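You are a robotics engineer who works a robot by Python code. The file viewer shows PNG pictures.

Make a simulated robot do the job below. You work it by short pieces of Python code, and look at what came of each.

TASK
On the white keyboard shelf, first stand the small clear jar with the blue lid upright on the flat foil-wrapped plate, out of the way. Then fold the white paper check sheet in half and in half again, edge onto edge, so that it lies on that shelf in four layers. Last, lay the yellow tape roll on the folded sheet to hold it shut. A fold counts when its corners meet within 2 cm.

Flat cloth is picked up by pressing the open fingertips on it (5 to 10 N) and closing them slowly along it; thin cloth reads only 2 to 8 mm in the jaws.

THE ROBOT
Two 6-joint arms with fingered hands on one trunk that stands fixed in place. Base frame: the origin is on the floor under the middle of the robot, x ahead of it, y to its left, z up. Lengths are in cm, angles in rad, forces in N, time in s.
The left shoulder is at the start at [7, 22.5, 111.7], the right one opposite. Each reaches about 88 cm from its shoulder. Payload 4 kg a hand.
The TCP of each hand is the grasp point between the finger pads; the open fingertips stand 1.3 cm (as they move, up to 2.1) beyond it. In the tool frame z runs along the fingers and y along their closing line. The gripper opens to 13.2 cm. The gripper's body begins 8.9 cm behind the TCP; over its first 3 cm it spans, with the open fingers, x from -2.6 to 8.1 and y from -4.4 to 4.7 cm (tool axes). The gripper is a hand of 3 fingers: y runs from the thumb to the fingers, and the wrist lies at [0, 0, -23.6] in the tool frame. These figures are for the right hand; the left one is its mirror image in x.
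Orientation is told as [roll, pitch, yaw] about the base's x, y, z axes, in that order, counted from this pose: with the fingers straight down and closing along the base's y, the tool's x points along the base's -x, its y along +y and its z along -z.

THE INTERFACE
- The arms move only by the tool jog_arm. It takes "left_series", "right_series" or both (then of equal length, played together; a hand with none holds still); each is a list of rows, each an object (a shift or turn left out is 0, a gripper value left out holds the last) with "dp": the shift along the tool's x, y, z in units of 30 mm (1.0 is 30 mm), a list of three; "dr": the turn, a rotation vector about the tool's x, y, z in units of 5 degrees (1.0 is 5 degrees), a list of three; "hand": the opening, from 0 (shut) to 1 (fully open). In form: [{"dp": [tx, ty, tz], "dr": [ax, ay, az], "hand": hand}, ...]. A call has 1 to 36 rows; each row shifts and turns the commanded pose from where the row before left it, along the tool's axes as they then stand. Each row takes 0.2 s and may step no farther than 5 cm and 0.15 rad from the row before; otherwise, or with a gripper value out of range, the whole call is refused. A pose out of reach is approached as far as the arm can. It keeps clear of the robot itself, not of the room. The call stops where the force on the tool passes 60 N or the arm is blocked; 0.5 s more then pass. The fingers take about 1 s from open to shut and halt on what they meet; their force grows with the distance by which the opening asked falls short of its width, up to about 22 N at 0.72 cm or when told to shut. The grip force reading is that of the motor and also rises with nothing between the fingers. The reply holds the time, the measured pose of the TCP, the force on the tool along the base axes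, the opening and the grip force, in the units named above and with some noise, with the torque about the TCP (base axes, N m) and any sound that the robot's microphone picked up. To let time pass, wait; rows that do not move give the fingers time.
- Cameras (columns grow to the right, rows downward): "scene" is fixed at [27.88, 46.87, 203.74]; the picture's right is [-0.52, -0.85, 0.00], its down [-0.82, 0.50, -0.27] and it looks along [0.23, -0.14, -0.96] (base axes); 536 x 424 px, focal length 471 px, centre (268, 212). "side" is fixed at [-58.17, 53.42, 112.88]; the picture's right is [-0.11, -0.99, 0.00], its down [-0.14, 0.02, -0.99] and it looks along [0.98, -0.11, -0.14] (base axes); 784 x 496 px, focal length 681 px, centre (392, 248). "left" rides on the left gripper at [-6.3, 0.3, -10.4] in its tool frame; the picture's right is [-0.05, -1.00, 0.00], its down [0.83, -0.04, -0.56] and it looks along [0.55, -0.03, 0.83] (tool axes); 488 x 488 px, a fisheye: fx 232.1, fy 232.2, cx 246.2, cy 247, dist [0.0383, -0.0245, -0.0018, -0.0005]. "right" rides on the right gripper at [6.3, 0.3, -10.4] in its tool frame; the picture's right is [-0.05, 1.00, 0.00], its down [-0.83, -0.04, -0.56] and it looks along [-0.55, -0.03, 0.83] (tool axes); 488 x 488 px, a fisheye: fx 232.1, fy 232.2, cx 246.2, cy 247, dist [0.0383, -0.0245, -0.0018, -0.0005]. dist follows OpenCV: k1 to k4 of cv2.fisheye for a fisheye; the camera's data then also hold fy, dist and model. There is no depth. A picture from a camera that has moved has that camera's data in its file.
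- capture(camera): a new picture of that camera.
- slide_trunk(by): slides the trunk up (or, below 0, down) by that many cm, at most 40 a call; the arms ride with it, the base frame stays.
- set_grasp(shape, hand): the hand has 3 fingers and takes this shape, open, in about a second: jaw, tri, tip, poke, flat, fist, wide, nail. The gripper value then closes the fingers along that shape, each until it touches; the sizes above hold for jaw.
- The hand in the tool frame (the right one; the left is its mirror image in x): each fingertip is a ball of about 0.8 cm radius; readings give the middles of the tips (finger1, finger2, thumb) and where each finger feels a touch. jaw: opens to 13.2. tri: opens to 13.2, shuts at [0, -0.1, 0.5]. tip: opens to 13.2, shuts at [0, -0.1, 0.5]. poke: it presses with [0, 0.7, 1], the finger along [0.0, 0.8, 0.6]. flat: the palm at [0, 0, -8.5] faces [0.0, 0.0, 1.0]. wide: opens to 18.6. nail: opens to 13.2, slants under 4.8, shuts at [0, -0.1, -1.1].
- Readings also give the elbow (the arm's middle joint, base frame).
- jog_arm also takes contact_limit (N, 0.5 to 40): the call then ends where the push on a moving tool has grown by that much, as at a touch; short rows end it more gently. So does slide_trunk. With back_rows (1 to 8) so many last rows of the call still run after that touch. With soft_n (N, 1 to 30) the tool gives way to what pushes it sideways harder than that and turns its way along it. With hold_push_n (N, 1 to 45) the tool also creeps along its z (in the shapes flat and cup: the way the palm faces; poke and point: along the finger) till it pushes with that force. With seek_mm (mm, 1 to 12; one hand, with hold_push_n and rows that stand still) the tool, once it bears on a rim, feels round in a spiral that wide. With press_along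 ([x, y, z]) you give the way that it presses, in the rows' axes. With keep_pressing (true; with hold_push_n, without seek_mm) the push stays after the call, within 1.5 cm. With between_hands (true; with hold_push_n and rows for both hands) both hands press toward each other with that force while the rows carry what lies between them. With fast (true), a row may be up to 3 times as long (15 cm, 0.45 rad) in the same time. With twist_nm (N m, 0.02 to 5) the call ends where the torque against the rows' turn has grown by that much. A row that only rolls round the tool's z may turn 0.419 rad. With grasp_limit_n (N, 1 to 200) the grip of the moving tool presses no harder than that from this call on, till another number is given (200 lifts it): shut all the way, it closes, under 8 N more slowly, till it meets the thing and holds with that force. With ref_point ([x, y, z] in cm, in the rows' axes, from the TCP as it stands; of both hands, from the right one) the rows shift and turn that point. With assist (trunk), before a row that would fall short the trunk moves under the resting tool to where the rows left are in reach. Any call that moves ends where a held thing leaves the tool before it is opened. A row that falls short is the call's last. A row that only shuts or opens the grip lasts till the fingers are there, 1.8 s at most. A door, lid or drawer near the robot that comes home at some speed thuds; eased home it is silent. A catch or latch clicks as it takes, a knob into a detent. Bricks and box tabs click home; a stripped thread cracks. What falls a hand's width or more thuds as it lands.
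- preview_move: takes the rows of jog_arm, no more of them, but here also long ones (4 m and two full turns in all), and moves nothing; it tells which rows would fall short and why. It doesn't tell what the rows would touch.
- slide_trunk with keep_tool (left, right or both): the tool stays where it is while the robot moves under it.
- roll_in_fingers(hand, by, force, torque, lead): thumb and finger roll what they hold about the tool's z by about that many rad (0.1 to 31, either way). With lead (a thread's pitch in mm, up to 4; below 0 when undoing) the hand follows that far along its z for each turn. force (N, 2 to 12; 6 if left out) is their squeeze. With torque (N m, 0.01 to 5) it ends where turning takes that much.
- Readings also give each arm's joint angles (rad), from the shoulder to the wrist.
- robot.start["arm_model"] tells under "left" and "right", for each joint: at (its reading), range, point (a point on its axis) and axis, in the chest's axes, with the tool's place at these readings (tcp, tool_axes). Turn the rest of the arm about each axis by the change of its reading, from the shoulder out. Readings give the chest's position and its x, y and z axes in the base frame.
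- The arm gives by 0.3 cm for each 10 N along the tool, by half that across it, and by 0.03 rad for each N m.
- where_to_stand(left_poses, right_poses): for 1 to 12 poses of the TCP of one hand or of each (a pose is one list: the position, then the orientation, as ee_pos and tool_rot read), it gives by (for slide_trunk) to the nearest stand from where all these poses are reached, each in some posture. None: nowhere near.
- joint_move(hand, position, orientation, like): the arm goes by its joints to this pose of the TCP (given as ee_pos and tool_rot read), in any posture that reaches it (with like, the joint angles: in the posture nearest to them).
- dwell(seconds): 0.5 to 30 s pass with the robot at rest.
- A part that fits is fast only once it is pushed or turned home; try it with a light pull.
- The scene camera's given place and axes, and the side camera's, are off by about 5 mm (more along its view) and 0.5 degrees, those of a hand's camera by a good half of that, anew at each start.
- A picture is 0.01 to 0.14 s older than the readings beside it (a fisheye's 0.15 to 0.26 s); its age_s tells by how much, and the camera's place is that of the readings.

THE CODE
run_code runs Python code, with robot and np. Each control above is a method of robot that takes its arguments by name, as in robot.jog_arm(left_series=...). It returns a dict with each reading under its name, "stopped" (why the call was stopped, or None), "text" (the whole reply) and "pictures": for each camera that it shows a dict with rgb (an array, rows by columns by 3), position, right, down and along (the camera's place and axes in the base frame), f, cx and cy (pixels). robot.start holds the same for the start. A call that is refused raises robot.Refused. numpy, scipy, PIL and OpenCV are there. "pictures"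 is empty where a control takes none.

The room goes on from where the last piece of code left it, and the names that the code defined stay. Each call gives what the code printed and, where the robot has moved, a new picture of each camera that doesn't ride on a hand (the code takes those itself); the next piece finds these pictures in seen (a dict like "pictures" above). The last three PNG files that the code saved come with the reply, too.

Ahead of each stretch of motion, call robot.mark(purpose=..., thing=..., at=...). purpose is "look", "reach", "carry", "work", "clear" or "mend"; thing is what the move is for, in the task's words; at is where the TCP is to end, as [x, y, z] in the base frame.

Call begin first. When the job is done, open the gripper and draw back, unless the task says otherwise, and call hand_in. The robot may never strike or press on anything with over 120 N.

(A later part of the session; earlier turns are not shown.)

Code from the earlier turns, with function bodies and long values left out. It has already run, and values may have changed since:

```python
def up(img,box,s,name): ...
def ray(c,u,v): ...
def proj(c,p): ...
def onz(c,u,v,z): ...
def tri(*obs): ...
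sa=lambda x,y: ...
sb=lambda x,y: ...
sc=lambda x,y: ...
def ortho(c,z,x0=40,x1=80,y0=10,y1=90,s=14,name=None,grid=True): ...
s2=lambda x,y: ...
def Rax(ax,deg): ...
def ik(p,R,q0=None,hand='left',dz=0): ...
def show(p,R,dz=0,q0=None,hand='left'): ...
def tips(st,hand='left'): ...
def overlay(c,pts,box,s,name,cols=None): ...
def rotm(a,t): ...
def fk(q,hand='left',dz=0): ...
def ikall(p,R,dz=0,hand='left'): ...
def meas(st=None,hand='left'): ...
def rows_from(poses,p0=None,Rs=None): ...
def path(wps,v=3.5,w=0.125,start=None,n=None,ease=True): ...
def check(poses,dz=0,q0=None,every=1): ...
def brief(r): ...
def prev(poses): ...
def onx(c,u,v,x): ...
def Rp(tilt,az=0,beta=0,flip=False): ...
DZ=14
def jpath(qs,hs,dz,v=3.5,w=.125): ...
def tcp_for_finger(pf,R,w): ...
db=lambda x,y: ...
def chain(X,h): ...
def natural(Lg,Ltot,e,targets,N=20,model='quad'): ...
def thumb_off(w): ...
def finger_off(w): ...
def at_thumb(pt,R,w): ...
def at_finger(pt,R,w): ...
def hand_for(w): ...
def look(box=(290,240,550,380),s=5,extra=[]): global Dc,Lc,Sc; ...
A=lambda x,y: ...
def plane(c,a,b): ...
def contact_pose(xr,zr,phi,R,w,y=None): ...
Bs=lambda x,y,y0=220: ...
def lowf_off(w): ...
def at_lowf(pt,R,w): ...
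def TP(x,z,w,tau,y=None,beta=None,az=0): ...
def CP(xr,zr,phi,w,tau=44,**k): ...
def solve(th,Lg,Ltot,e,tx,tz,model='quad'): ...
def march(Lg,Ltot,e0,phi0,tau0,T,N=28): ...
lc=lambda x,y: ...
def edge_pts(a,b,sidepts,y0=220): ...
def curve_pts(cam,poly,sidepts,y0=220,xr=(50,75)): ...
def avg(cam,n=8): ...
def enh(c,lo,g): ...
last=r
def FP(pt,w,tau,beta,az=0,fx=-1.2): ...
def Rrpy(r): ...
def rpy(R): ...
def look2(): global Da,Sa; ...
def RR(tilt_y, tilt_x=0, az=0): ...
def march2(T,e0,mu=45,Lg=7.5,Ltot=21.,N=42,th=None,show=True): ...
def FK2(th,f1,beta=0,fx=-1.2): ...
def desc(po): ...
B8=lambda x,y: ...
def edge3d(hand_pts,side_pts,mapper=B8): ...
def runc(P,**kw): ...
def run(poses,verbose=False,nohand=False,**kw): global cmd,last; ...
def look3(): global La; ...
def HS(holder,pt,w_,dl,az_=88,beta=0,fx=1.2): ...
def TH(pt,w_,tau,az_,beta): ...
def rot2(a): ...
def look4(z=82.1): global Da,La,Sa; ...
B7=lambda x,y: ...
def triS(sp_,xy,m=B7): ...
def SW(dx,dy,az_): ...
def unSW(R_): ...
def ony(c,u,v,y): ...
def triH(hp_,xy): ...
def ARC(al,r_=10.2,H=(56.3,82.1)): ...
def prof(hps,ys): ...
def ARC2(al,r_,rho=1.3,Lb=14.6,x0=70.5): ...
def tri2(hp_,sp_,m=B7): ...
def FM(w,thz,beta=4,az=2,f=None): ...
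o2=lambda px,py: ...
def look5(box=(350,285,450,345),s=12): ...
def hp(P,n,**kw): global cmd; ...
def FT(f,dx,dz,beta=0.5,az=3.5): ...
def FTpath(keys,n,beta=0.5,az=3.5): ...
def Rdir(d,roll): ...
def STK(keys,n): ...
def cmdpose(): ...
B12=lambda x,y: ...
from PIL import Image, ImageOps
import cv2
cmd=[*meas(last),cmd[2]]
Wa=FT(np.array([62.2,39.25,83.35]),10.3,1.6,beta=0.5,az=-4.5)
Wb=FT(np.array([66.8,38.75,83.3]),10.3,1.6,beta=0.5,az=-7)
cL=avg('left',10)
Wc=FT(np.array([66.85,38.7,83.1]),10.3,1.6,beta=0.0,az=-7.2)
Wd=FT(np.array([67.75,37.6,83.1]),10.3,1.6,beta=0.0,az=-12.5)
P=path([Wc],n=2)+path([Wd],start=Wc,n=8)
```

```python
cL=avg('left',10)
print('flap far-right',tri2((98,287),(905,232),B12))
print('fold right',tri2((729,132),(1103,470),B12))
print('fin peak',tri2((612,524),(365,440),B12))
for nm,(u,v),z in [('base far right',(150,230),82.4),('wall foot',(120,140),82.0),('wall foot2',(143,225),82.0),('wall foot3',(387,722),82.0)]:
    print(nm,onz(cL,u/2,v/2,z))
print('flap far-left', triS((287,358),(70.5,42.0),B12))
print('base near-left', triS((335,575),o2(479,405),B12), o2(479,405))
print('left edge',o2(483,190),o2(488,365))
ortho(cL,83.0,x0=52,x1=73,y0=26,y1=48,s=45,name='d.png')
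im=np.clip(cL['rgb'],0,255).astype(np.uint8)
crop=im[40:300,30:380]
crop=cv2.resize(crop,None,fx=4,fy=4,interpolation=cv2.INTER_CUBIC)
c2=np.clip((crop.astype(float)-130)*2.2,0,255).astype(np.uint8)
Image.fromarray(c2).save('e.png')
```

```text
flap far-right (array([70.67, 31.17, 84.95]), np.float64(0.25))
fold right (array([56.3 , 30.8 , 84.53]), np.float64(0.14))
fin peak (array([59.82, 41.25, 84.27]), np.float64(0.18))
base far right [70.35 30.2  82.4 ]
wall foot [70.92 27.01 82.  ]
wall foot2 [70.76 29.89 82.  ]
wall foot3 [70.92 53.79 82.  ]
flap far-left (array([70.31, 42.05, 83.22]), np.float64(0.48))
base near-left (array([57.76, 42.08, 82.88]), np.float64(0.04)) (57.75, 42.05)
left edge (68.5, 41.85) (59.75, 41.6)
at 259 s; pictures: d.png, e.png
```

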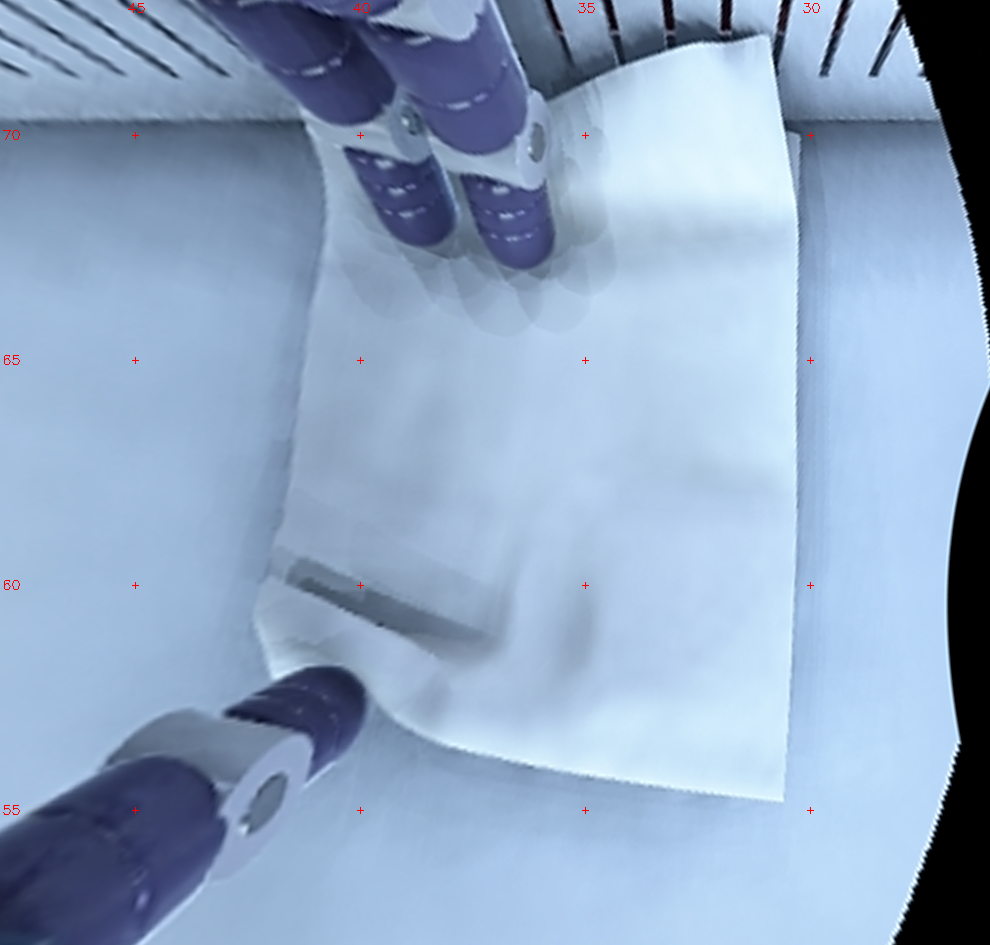

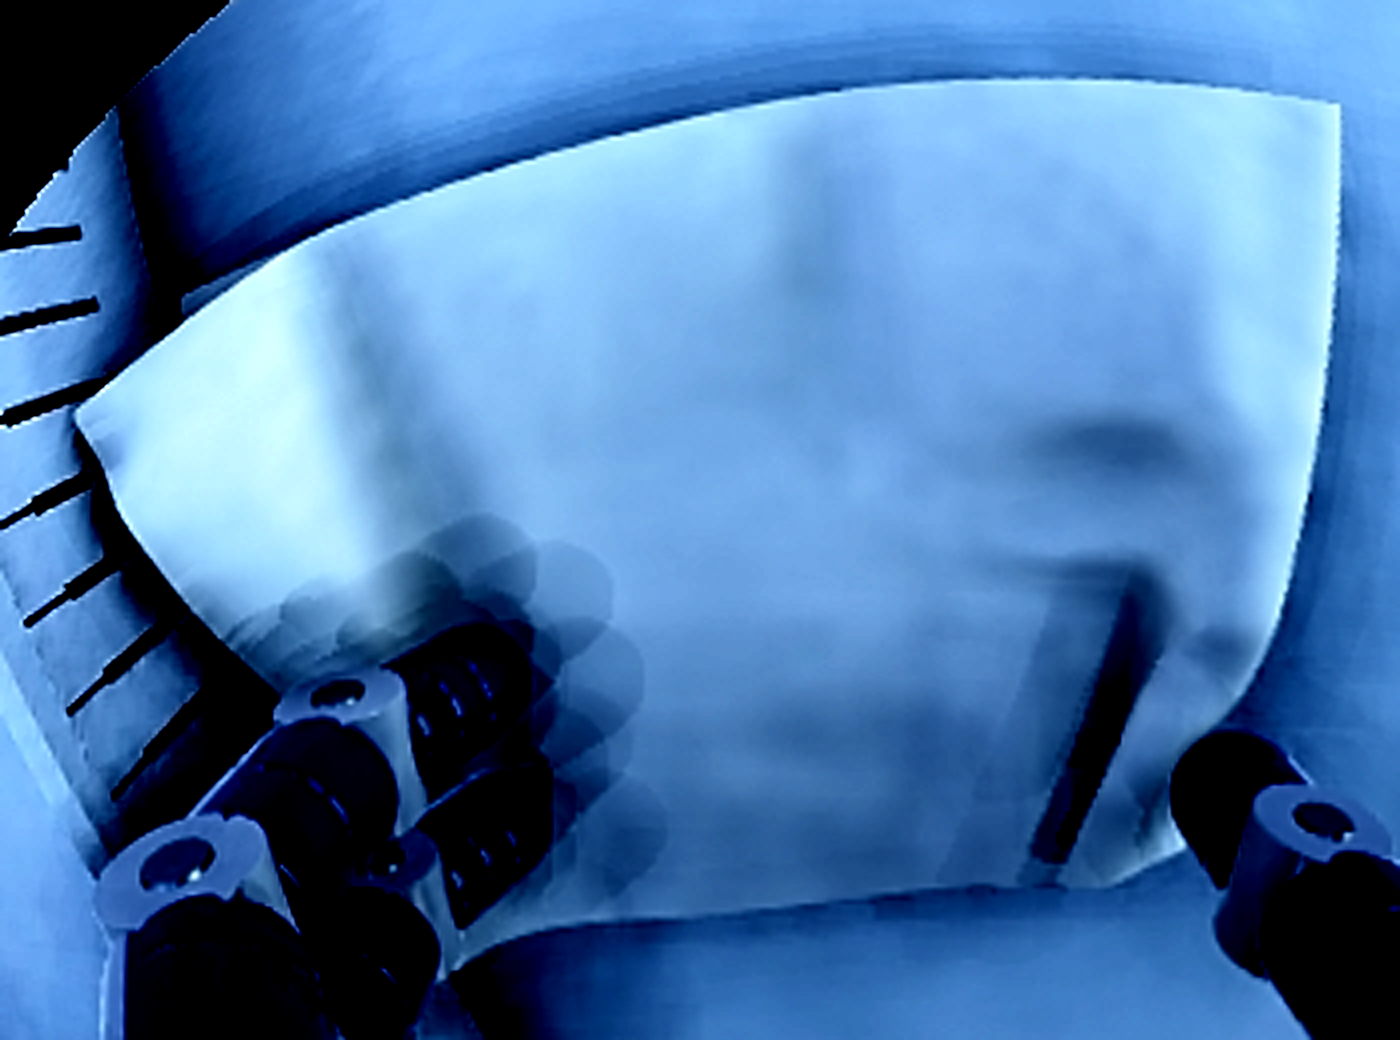

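```python
print(desc(cmdpose()))
We=FT(np.array([66.3,38.2,82.9]),10.3,1.8,beta=0.0,az=-10)
P=path([We],n=5)
for po in P: print(desc(po))
robot.mark(purpose="work", thing="white paper check sheet: draw it clear of the duct, held shut", at=[float(v) for v in P[-1][0]])
r=hp(P,2.5,nohand=True)
print(tips(last))
look5((355,280,455,345),s=12)
```

```text
Traceback (most recent call last):
  File "code172", line 1, in <module>
    print(desc(cmdpose()))
          ~~~~^^^^^^^^^^^
  File "code70", line 6, in desc
    p_,R_,h_=po; w_=h_*13.2
    ^^^^^^^^
ValueError: not enough values to unpack (expected 3, got 2)
at 259 s; pictures: scene, side
```

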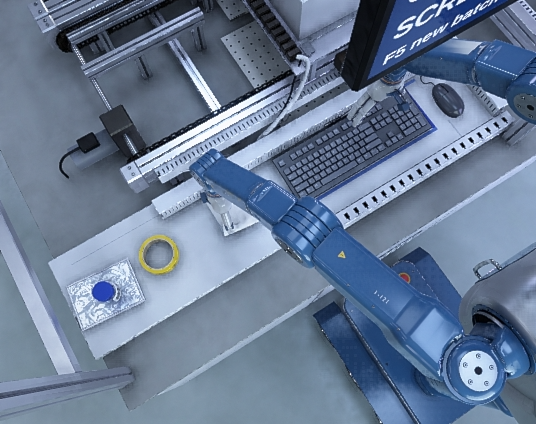

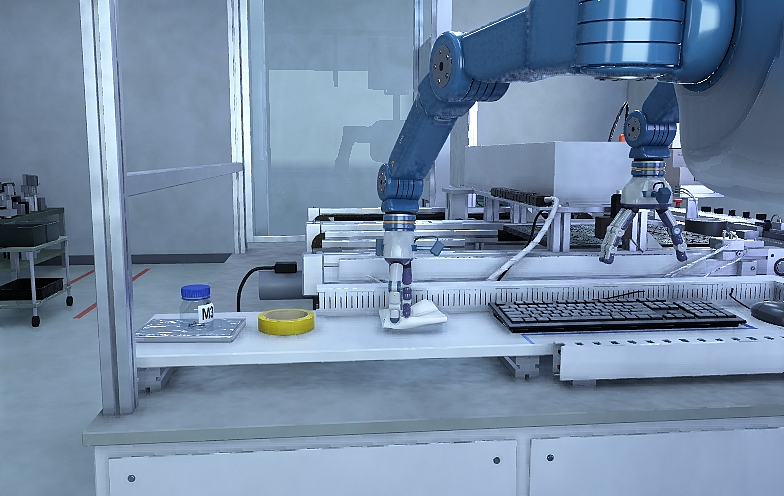

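```python
print(desc(cmd)); cp=cmdpose(); print(desc((cp[0],cp[1],cmd[2])))
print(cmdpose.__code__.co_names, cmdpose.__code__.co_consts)
```

```text
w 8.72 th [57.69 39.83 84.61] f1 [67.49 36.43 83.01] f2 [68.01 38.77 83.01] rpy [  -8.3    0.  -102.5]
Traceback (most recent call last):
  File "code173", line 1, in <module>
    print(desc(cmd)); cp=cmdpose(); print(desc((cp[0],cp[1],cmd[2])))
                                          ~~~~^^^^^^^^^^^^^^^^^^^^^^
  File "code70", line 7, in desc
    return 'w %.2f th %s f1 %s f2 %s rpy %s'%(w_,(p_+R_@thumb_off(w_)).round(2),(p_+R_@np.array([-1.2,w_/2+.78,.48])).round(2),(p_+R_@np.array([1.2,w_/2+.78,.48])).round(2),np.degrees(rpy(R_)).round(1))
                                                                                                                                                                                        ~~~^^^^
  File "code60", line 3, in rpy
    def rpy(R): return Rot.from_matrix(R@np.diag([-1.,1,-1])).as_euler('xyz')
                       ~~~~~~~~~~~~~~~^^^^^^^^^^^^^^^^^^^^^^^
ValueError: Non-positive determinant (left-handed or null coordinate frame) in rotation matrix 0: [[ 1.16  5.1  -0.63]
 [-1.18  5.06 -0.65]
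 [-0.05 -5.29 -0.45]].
at 259 s; pictures: scene, side
```

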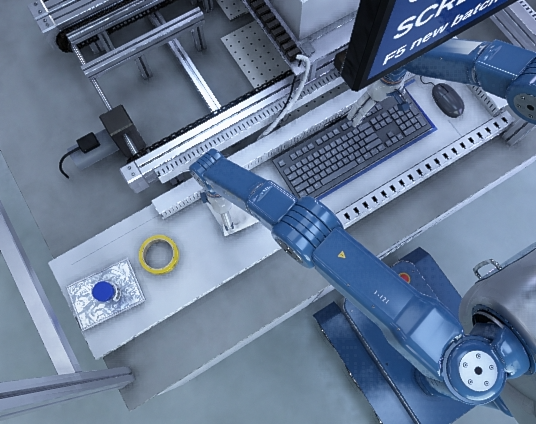

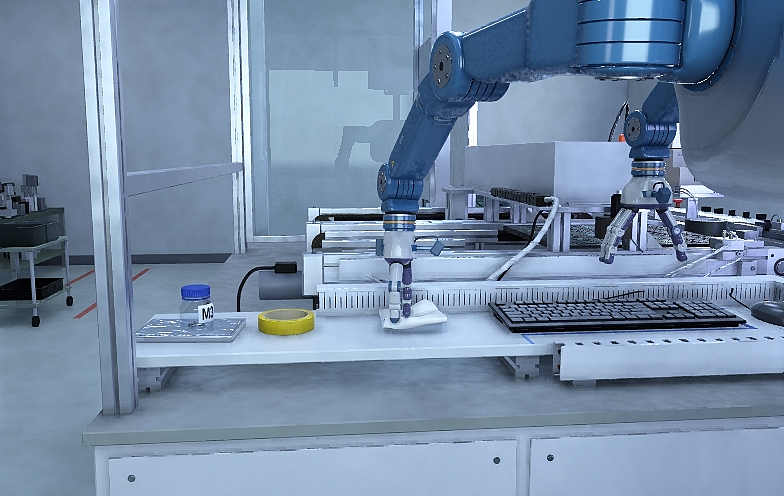

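```python
We=FT(np.array([66.3,37.9,83.0]),10.3,1.7,beta=0.0,az=-10)
P=path([We],n=5)
for po in P: print(desc(po))
robot.mark(purpose="work", thing="white paper check sheet: draw it clear of the duct, held shut", at=[float(v) for v in P[-1][0]])
r=hp(P,2.5,nohand=True)
print(tips(last))
look5((355,280,455,345),s=12)
```

```text
w 8.73 th [57.52 39.81 84.62] f1 [67.34 36.46 83.01] f2 [67.85 38.81 83.01] rpy [  -8.3   -0.  -102.2]
w 8.73 th [57.16 39.78 84.64] f1 [67.01 36.53 83.01] f2 [67.49 38.88 83.01] rpy [  -8.5   -0.  -101.6]
w 8.73 th [56.68 39.74 84.67] f1 [66.57 36.62 83.01] f2 [67.03 38.98 83.  ] rpy [  -8.6   -0.  -100.9]
w 8.74 th [56.32 39.7  84.69] f1 [66.25 36.69 83.  ] f2 [66.67 39.05 83.  ] rpy [  -8.8   -0.  -100.3]
w 8.74 th [56.16 39.69 84.7 ] f1 [66.09 36.72 83.  ] f2 [66.51 39.08 83.  ] rpy [  -8.8    0.  -100. ]
t 260.6 stopped None pos [61.52, 38.98, 84.24] rot [-0.136, 0.003, -1.75] F [0.3, -0.7, 3.3] w 9.0 grip 1.2 q [1.733, 0.295, 0.0, 0.887, -0.127, -0.946, -0.387]
[array([66.41, 36.87, 83.04]), array([66.79, 39.28, 83.02]), array([56.31, 39.97, 84.51])]
at 261 s; pictures: scene, side, c.png, a.png, b.png
```

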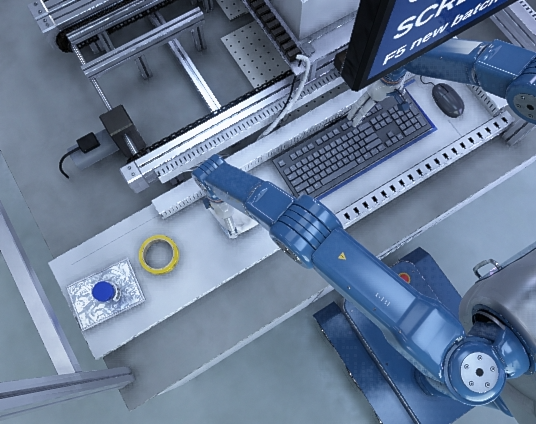

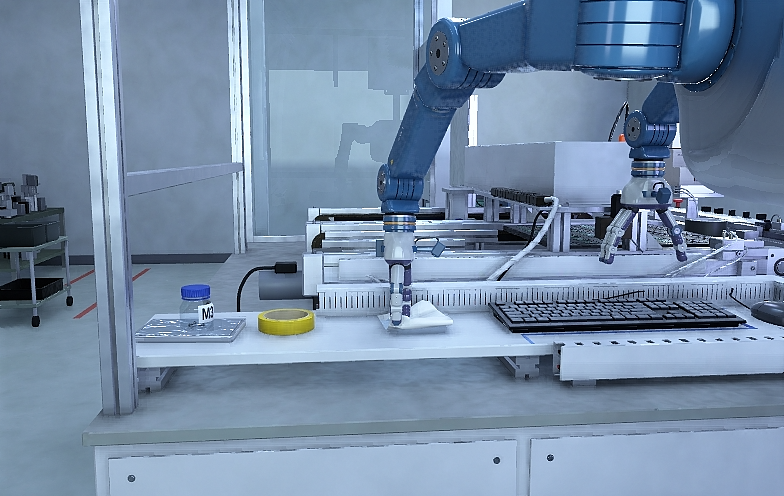

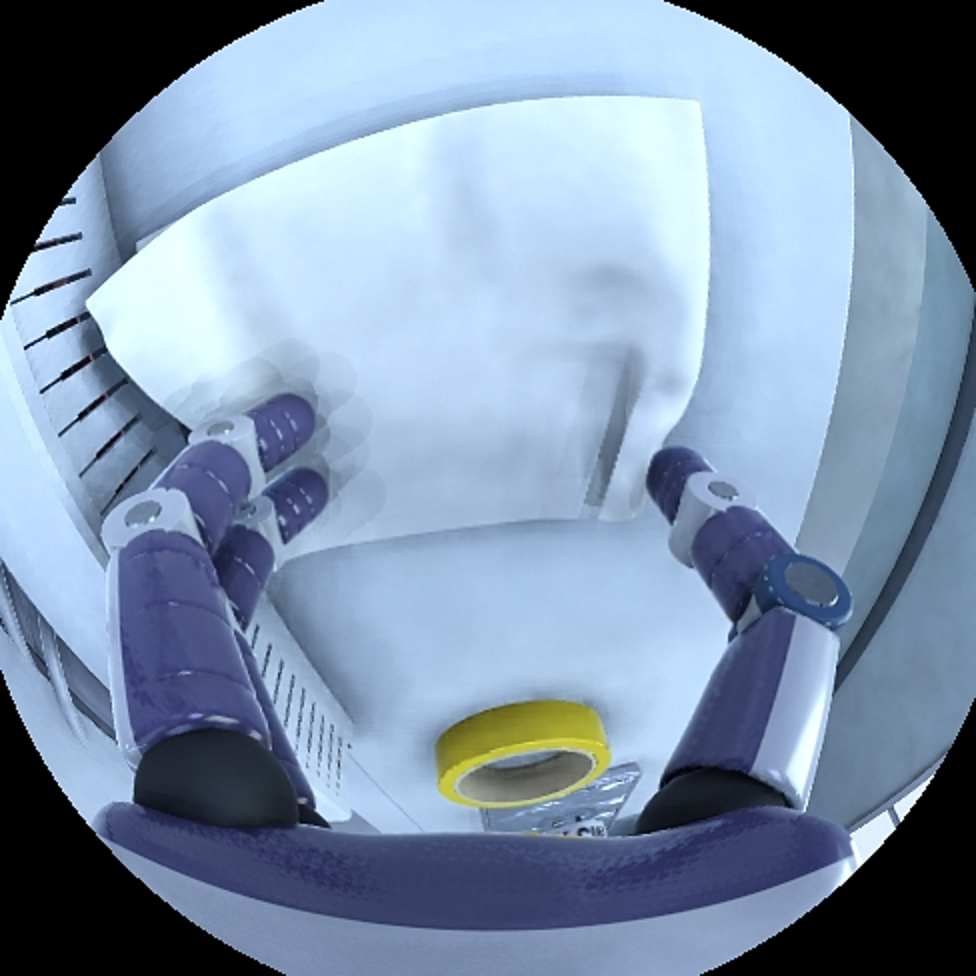

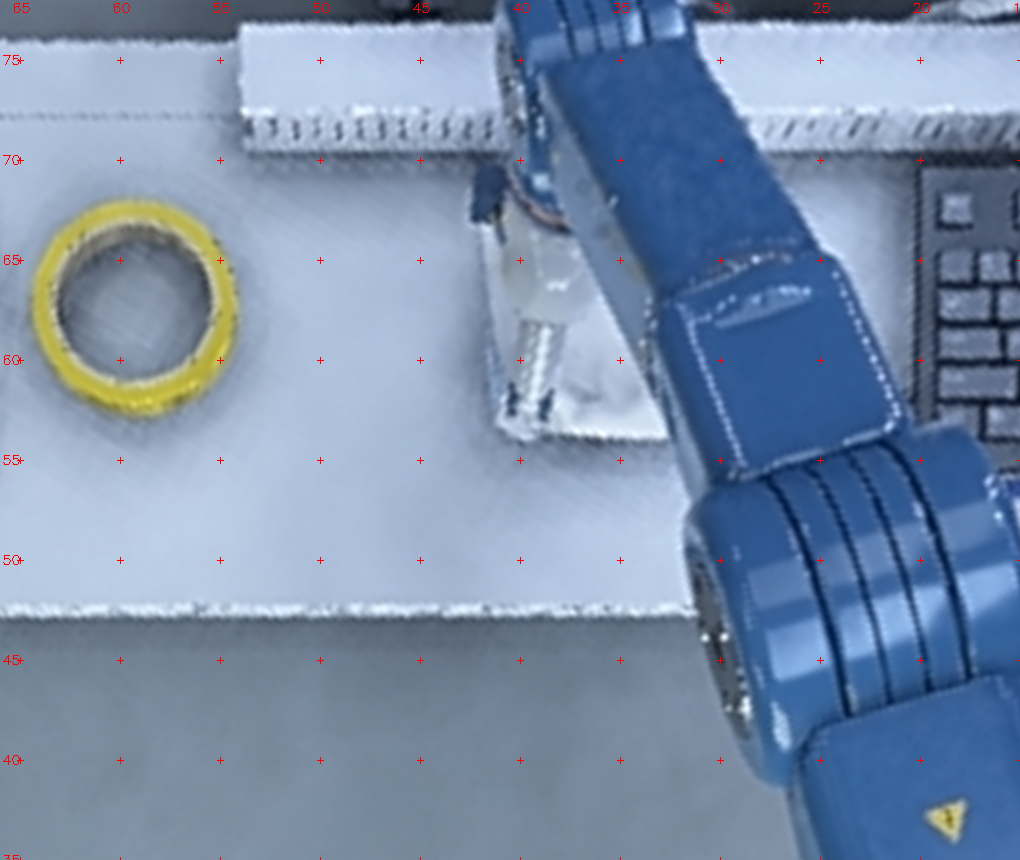

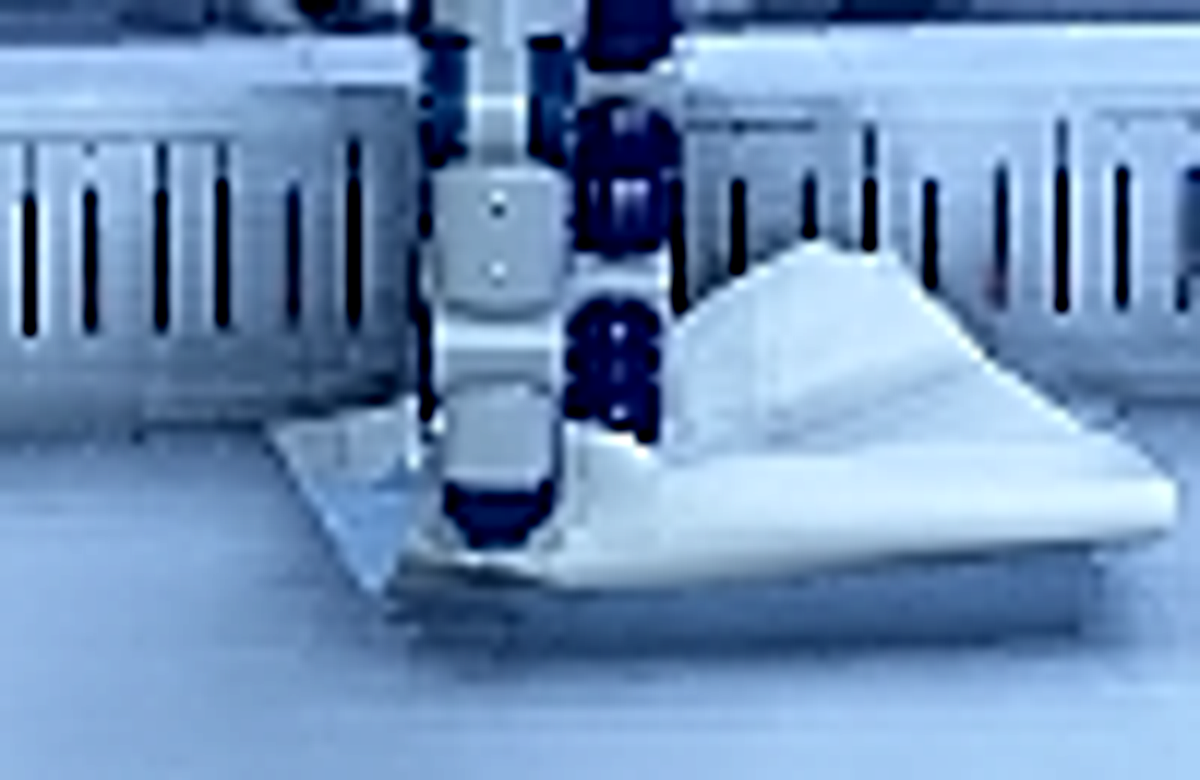

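```python
cL=avg('left',10)
print('flap far-right',tri2((86,303),(880,252),B12))
print('fold right',tri2((699,101),(1176,505),B12))
print('fin peak',tri2((628,521),(415,420),B12))
for nm,(u,v),z in [('base far right',(135,242),82.4),('wall foot',(103,160),82.0),('wall foot2',(120,240),82.0),('wall foot3',(357,728),82.0)]:
    print(nm,onz(cL,u/2,v/2,z))
print('flap far-left', triS((265,430),(69.6,42.4),B12))
print('base near-left', triS((372,592),o2(497,420),B12), o2(497,420))
print('left edge',o2(478,225),o2(492,365))
ortho(cL,82.5,x0=52,x1=73,y0=26,y1=48,s=45,name='d.png')
cS=avg('side',12)
im=np.clip(cS['rgb'],0,255).astype(np.uint8)[295:342,370:460]
im=cv2.resize(im,None,fx=14,fy=14,interpolation=cv2.INTER_CUBIC)
Image.fromarray(np.clip((im.astype(float)-120)*2.0,0,255).astype(np.uint8)).save('e.png')
cC=avg('scene',12)
ortho(cC,82.5,x0=52,x1=73,y0=30,y1=50,s=45,name='f.png')
```

```text
flap far-right (array([70.37, 31.82, 84.7 ]), np.float64(0.06))
fold right (array([55.72, 29.92, 84.11]), np.float64(0.05))
fin peak (array([58.14, 40.73, 84.99]), np.float64(0.13))
base far right [69.94 30.77 82.4 ]
wall foot [70.76 27.77 82.  ]
wall foot2 [70.69 30.44 82.  ]
wall foot3 [70.89 54.81 82.  ]
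flap far-left (array([69.78, 42.41, 82.17]), np.float64(0.43))
base near-left (array([57.03, 41.18, 82.8 ]), np.float64(0.39)) (57.0, 41.15)
left edge (66.75, 42.1) (59.75, 41.4)
at 261 s; pictures: d.png, e.png, f.png
```

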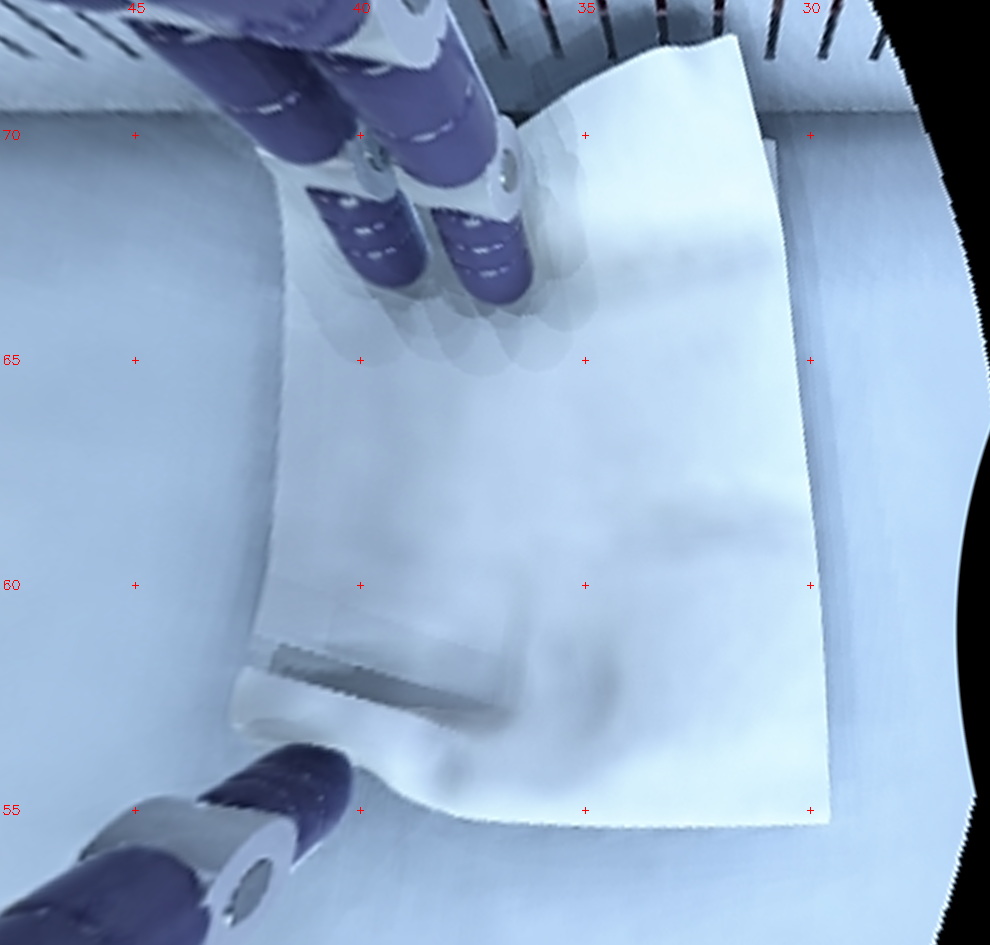

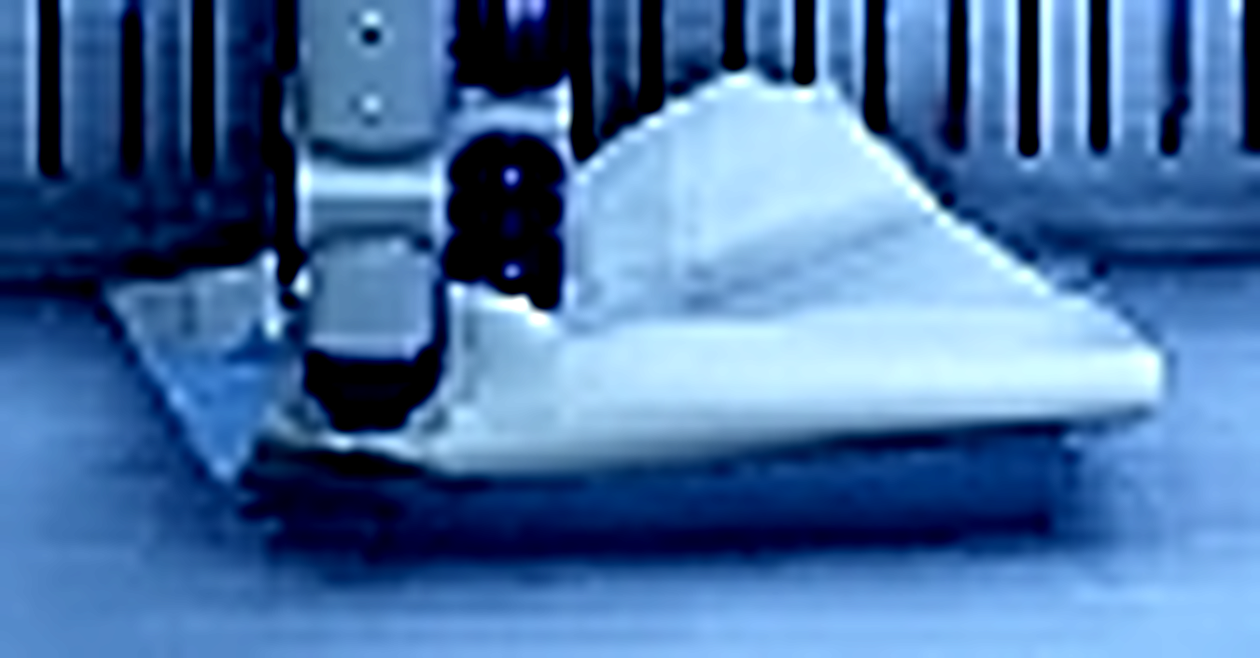

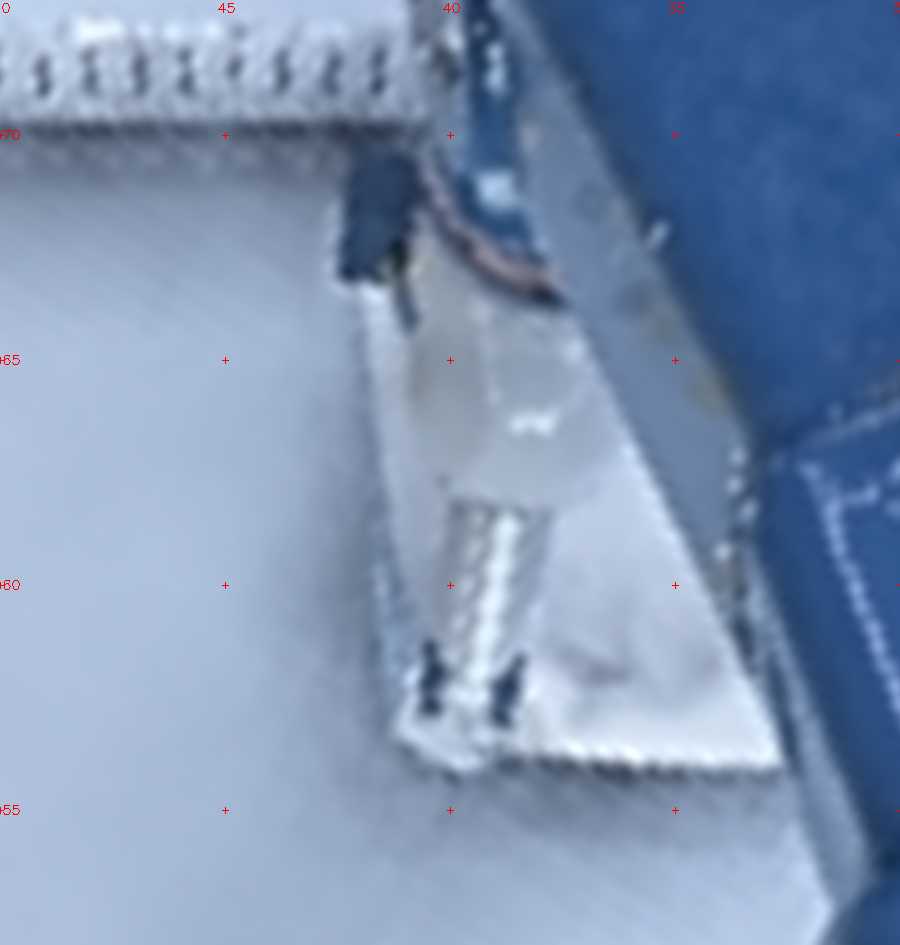

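```python
pts=[]
for h_,s_ in [((699,101),(1176,490)),((430,117),(1100,432)),((200,203),(985,357)),((86,303),(880,252))]:
    r_=tri2(h_,s_,B12); print(r_); pts.append(r_[0])
pts=np.array(pts); print(np.linalg.norm(np.diff(pts,axis=0),axis=1))
print('hump',tri2((106,350),(815,240),B12))
im=np.clip(cL['rgb'],0,255).astype(np.uint8)
crop=im[90:300,30:190]
crop=cv2.resize(crop,None,fx=6,fy=6,interpolation=cv2.INTER_CUBIC)
Image.fromarray(np.clip((crop.astype(float)-90)*1.6,0,255).astype(np.uint8)).save('e.png')
```

```text
(array([55.83, 29.97, 84.28]), np.float64(0.01))
(array([61.8 , 30.17, 83.67]), np.float64(0.27))
(array([67.16, 30.69, 83.67]), np.float64(0.03))
(array([70.37, 31.82, 84.7 ]), np.float64(0.06))
[6.   5.39 3.56]
hump (array([69.95, 33.08, 85.04]), np.float64(0.07))
at 261 s; pictures: e.png
```

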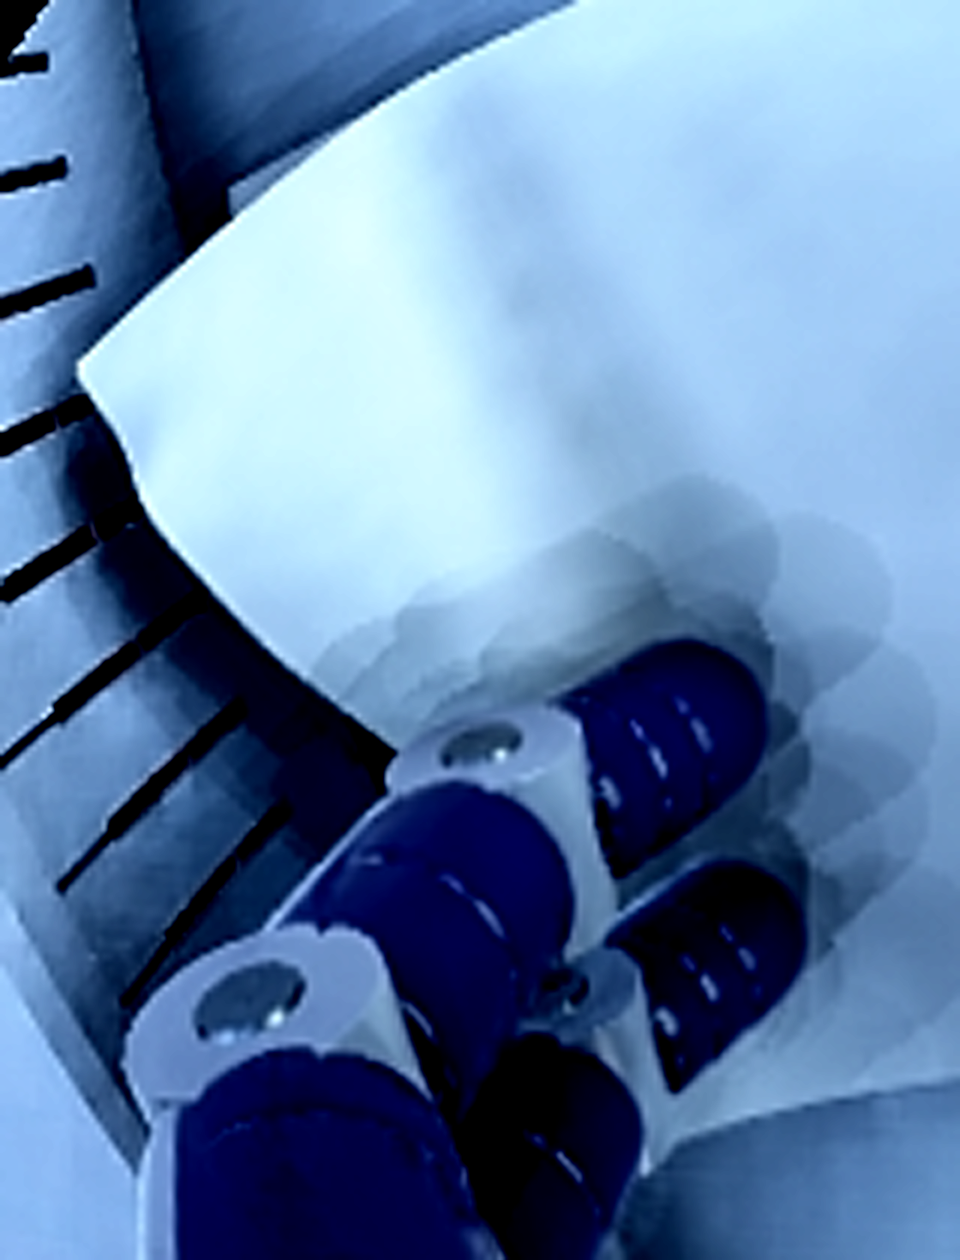

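```python
print(desc(cmd))
keys=[(0,66.3,37.9,83.0,10.3,1.7),(0.38,63.0,37.9,83.0,9.9,3.4),(0.62,61.5,37.9,83.0,8.6,3.45),(0.8,61.2,37.9,83.0,7.2,3.1),(1.0,61.2,37.9,83.0,7.4,1.9)]
P=FTpath(keys,18,beta=0.0,az=-10)
for po in P: print(desc(po))
check(P,DZ,every=2)
print(prev(P))
```

```text
w 8.74 th [56.16 39.69 84.68] f1 [66.09 36.72 82.98] f2 [66.51 39.08 82.98] rpy [  -8.8    0.  -100. ]
w 8.80 th [55.61 39.69 85.08] f1 [65.54 36.72 83.  ] f2 [65.96 39.08 83.  ] rpy [ -10.9    0.  -100. ]
w 8.85 th [55.11 39.68 85.44] f1 [65.01 36.72 83.  ] f2 [65.43 39.08 83.  ] rpy [ -12.8    0.  -100. ]
w 8.88 th [54.65 39.67 85.75] f1 [64.5  36.72 83.  ] f2 [64.92 39.08 83.  ] rpy [ -14.5    0.  -100. ]
w 8.89 th [54.24 39.66 86.02] f1 [64.02 36.72 83.  ] f2 [64.44 39.08 83.  ] rpy [ -16.    0. -100.]
w 8.87 th [53.86 39.65 86.22] f1 [63.57 36.72 83.  ] f2 [63.98 39.08 83.  ] rpy [ -17.2    0.  -100. ]
w 8.83 th [53.51 39.63 86.35] f1 [63.14 36.72 83.  ] f2 [63.55 39.08 83.  ] rpy [ -18.    0. -100.]
w 8.75 th [53.2  39.62 86.4 ] f1 [62.73 36.72 83.  ] f2 [63.14 39.08 83.  ] rpy [ -18.5    0.  -100. ]
w 8.57 th [52.98 39.58 86.42] f1 [62.31 36.72 83.  ] f2 [62.73 39.08 83.  ] rpy [ -18.9    0.  -100. ]
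w 8.30 th [52.87 39.53 86.44] f1 [61.9  36.72 83.  ] f2 [62.32 39.08 83.  ] rpy [ -19.5    0.  -100. ]
w 7.96 th [52.87 39.47 86.45] f1 [61.56 36.72 83.  ] f2 [61.97 39.08 83.  ] rpy [ -20.3    0.  -100. ]
w 7.62 th [53.   39.4  86.45] f1 [61.32 36.72 83.  ] f2 [61.73 39.08 83.  ] rpy [ -21.1    0.  -100. ]
w 7.19 th [53.31 39.32 86.42] f1 [61.18 36.72 83.  ] f2 [61.59 39.08 83.  ] rpy [ -22.    0. -100.]
w 6.62 th [53.75 39.23 86.31] f1 [61.06 36.72 83.  ] f2 [61.48 39.08 83.  ] rpy [ -22.8    0.  -100. ]
w 6.20 th [54.07 39.16 86.16] f1 [61.   36.72 83.  ] f2 [61.41 39.08 83.  ] rpy [ -22.9    0.  -100. ]
w 6.09 th [54.11 39.15 85.98] f1 [60.99 36.72 83.  ] f2 [61.41 39.08 83.  ] rpy [ -21.8    0.  -100. ]
w 6.01 th [54.09 39.15 85.7 ] f1 [60.99 36.72 83.  ] f2 [61.41 39.08 83.  ] rpy [ -19.8    0.  -100. ]
w 5.94 th [54.03 39.16 85.33] f1 [60.99 36.72 83.  ] f2 [61.41 39.08 83.  ] rpy [ -17.    0. -100.]
w 5.94 th [53.91 39.19 84.9 ] f1 [60.99 36.72 83.  ] f2 [61.41 39.08 83.  ] rpy [ -13.6    0.  -100. ]
0 [60.83 38.77 84.45] q [ 1.74  0.29  0.9  -0.15 -0.99 -0.36] dq 0.05 e 0.00 elb [ 41.  32. 127.] wr [ 65.  38. 108.]
2 [59.86 38.76 84.77] q [ 1.72  0.28  0.86 -0.17 -1.07 -0.35] dq 0.04 e 0.00 elb [ 41.  31. 127.] wr [ 66.  38. 108.]
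4 [59.01 38.74 85.  ] q [ 1.72  0.27  0.85 -0.18 -1.12 -0.34] dq 0.02 e 0.00 elb [ 41.  31. 126.] wr [ 66.  38. 108.]
6 [58.27 38.72 85.09] q [ 1.73  0.27  0.87 -0.19 -1.13 -0.33] dq 0.02 e 0.00 elb [ 41.  31. 127.] wr [ 66.  37. 108.]
8 [57.7  38.68 85.1 ] q [ 1.73  0.27  0.88 -0.2  -1.14 -0.33] dq 0.01 e 0.00 elb [ 41.  31. 127.] wr [ 65.  37. 107.]
10 [57.48 38.61 85.1 ] q [ 1.71  0.27  0.85 -0.2  -1.18 -0.33] dq 0.02 e 0.00 elb [ 41.  31. 126.] wr [ 66.  37. 107.]
12 [57.74 38.52 85.03] q [ 1.66  0.25  0.76 -0.19 -1.25 -0.33] dq 0.05 e 0.00 elb [ 41.  31. 125.] wr [ 67.  37. 107.]
14 [57.87 38.49 84.86] q [ 1.67  0.26  0.78 -0.19 -1.22 -0.33] dq 0.04 e 0.00 elb [ 41.  31. 125.] wr [ 66.  37. 107.]
16 [57.81 38.5  84.56] q [ 1.75  0.28  0.95 -0.2  -1.06 -0.33] dq 0.09 e 0.00 elb [ 41.  31. 128.] wr [ 65.  37. 107.]
17 [57.72 38.51 84.35] q [ 1.8   0.3   1.05 -0.21 -0.95 -0.32] dq 0.11 e 0.00 elb [ 41.  32. 129.] wr [ 63.  38. 107.]
every row is in reach
left fingertips at the last pose, as now bent (base frame): [[62.3, 36.6, 82.3], [62.8, 38.9, 82.3], [52.4, 39.5, 84.8]]
None
at 261 s; pictures: scene, side
```

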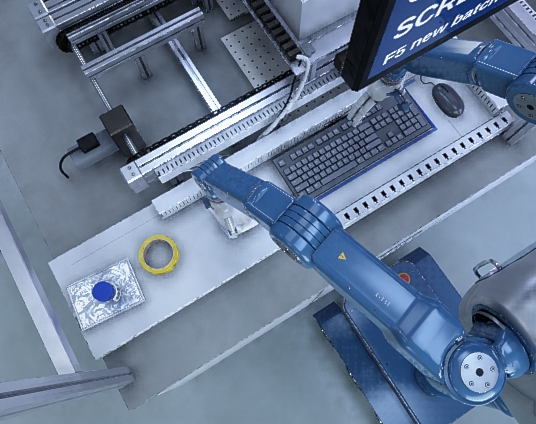

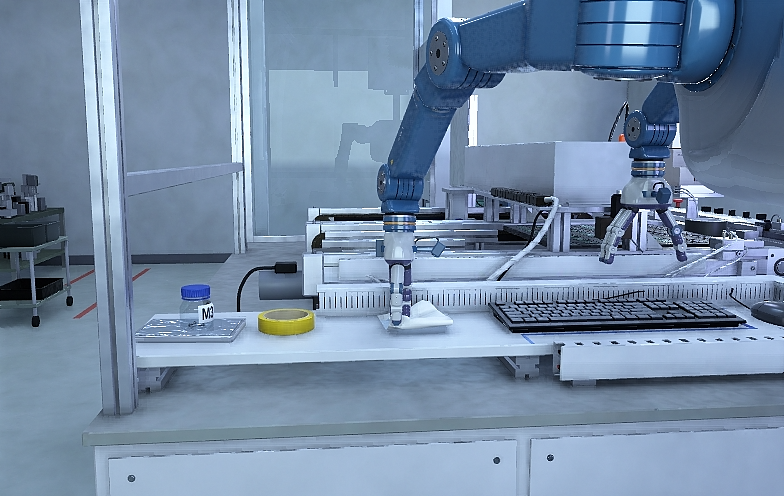

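```python
w0=cmd[2]*13.2
print(desc(FP(np.array([66.3,37.9,83.0]),w0,-8.8,0,az=-10,fx=0)))
fx_=[65.9,65.2,64.4,63.6,62.9,62.3,61.85,61.5,61.3,61.2,61.2,61.2]
ta_=[-10.3,-12.8,-15.3,-17.3,-18.6,-19.6,-20.5,-21.3,-22.0,-22.5,-22.5,-22.0]
ww_=[w0,w0,w0,w0,w0,8.3,7.85,7.4,6.9,6.4,5.9,5.9]
P=[FP(np.array([a,37.9,83.0]),c,b,0,az=-10,fx=0) for a,b,c in zip(fx_,ta_,ww_)]
P=[(p[0],p[1],(cmd[2] if i<5 else p[2])) for i,p in enumerate(P)]
for po in P: print(desc(po))
check(P,DZ,every=3)
robot.mark(purpose="work", thing="white paper check sheet: thumb over the raised end of the fold", at=[float(v) for v in P[-1][0]])
r=hp(P,3.0)
print(tips(last)); print('reach' , 'out of reach' in last['text'])
look5((355,285,455,350),s=12)
```

```text
w 8.74 th [56.16 39.69 84.7 ] f1 [66.09 36.72 83.  ] f2 [66.51 39.08 83.  ] rpy [  -8.8    0.  -100. ]
w 8.74 th [55.8  39.68 84.96] f1 [65.69 36.72 83.  ] f2 [66.11 39.08 83.  ] rpy [ -10.3    0.  -100. ]
w 8.74 th [55.2  39.66 85.41] f1 [64.99 36.72 83.  ] f2 [65.41 39.08 83.  ] rpy [ -12.8    0.  -100. ]
w 8.74 th [54.51 39.64 85.85] f1 [64.19 36.72 83.  ] f2 [64.61 39.08 83.  ] rpy [ -15.3    0.  -100. ]
w 8.74 th [53.81 39.63 86.2 ] f1 [63.39 36.72 83.  ] f2 [63.81 39.08 83.  ] rpy [ -17.3    0.  -100. ]
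w 8.74 th [53.19 39.61 86.42] f1 [62.69 36.72 83.  ] f2 [63.11 39.08 83.  ] rpy [ -18.6    0.  -100. ]
w 8.30 th [53.06 39.53 86.45] f1 [62.09 36.72 83.  ] f2 [62.51 39.08 83.  ] rpy [ -19.6    0.  -100. ]
w 7.85 th [53.08 39.45 86.44] f1 [61.64 36.72 83.  ] f2 [62.06 39.08 83.  ] rpy [ -20.5    0.  -100. ]
w 7.40 th [53.19 39.37 86.4 ] f1 [61.29 36.72 83.  ] f2 [61.71 39.08 83.  ] rpy [ -21.3    0.  -100. ]
w 6.90 th [53.48 39.28 86.31] f1 [61.09 36.72 83.  ] f2 [61.51 39.08 83.  ] rpy [ -22.    0. -100.]
w 6.40 th [53.87 39.19 86.19] f1 [60.99 36.72 83.  ] f2 [61.41 39.08 83.  ] rpy [ -22.5    0.  -100. ]
w 5.90 th [54.32 39.11 86.  ] f1 [60.99 36.72 83.  ] f2 [61.41 39.08 83.  ] rpy [ -22.5    0.  -100. ]
w 5.90 th [54.3  39.12 85.94] f1 [60.99 36.72 83.  ] f2 [61.41 39.08 83.  ] rpy [ -22.    0. -100.]
0 [60.99 38.76 84.39] q [ 1.74  0.29  0.9  -0.15 -0.98 -0.37] dq 0.04 e 0.00 elb [ 41.  32. 127.] wr [ 65.  38. 108.]
3 [58.9  38.73 84.99] q [ 1.72  0.27  0.85 -0.18 -1.12 -0.34] dq 0.03 e 0.00 elb [ 41.  31. 126.] wr [ 66.  38. 108.]
6 [57.68 38.64 85.1 ] q [ 1.71  0.27  0.85 -0.2  -1.17 -0.33] dq 0.02 e 0.00 elb [ 41.  31. 126.] wr [ 66.  37. 107.]
9 [57.76 38.51 84.97] q [ 1.66  0.26  0.77 -0.19 -1.24 -0.33] dq 0.04 e 0.00 elb [ 41.  31. 125.] wr [ 67.  37. 107.]
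11 [57.97 38.47 84.84] q [ 1.66  0.25  0.76 -0.18 -1.24 -0.33] dq 0.02 e 0.00 elb [ 41.  31. 125.] wr [ 67.  37. 107.]
t 261.9 stopped stopped in row 4 (left hand): the held thing left the tool; the commanded pose is now the measured one pos [60.46, 39.03, 84.71] rot [-0.228, 0.001, -1.749] F [0.0, 0.3, -0.6] w 8.99 grip 1.2 q [1.709, 0.281, 0.0, 0.826, -0.152, -1.068, -0.365]
stopped in row 4 (left hand): the held thing left the tool; the commanded pose is now the measured one
resume at 2
t 264.5 stopped None pos [58.07, 38.53, 84.88] rot [-0.389, 0.007, -1.743] F [-0.2, 0.8, 0.4] w 6.07 grip 0.0 q [1.637, 0.248, 0.0, 0.714, -0.18, -1.262, -0.33]
[array([60.98, 36.81, 82.95]), array([61.44, 39.15, 83.03]), array([54.24, 39.16, 86.02])]
reach False
at 264 s; pictures: scene, side, c.png, a.png, b.png
```

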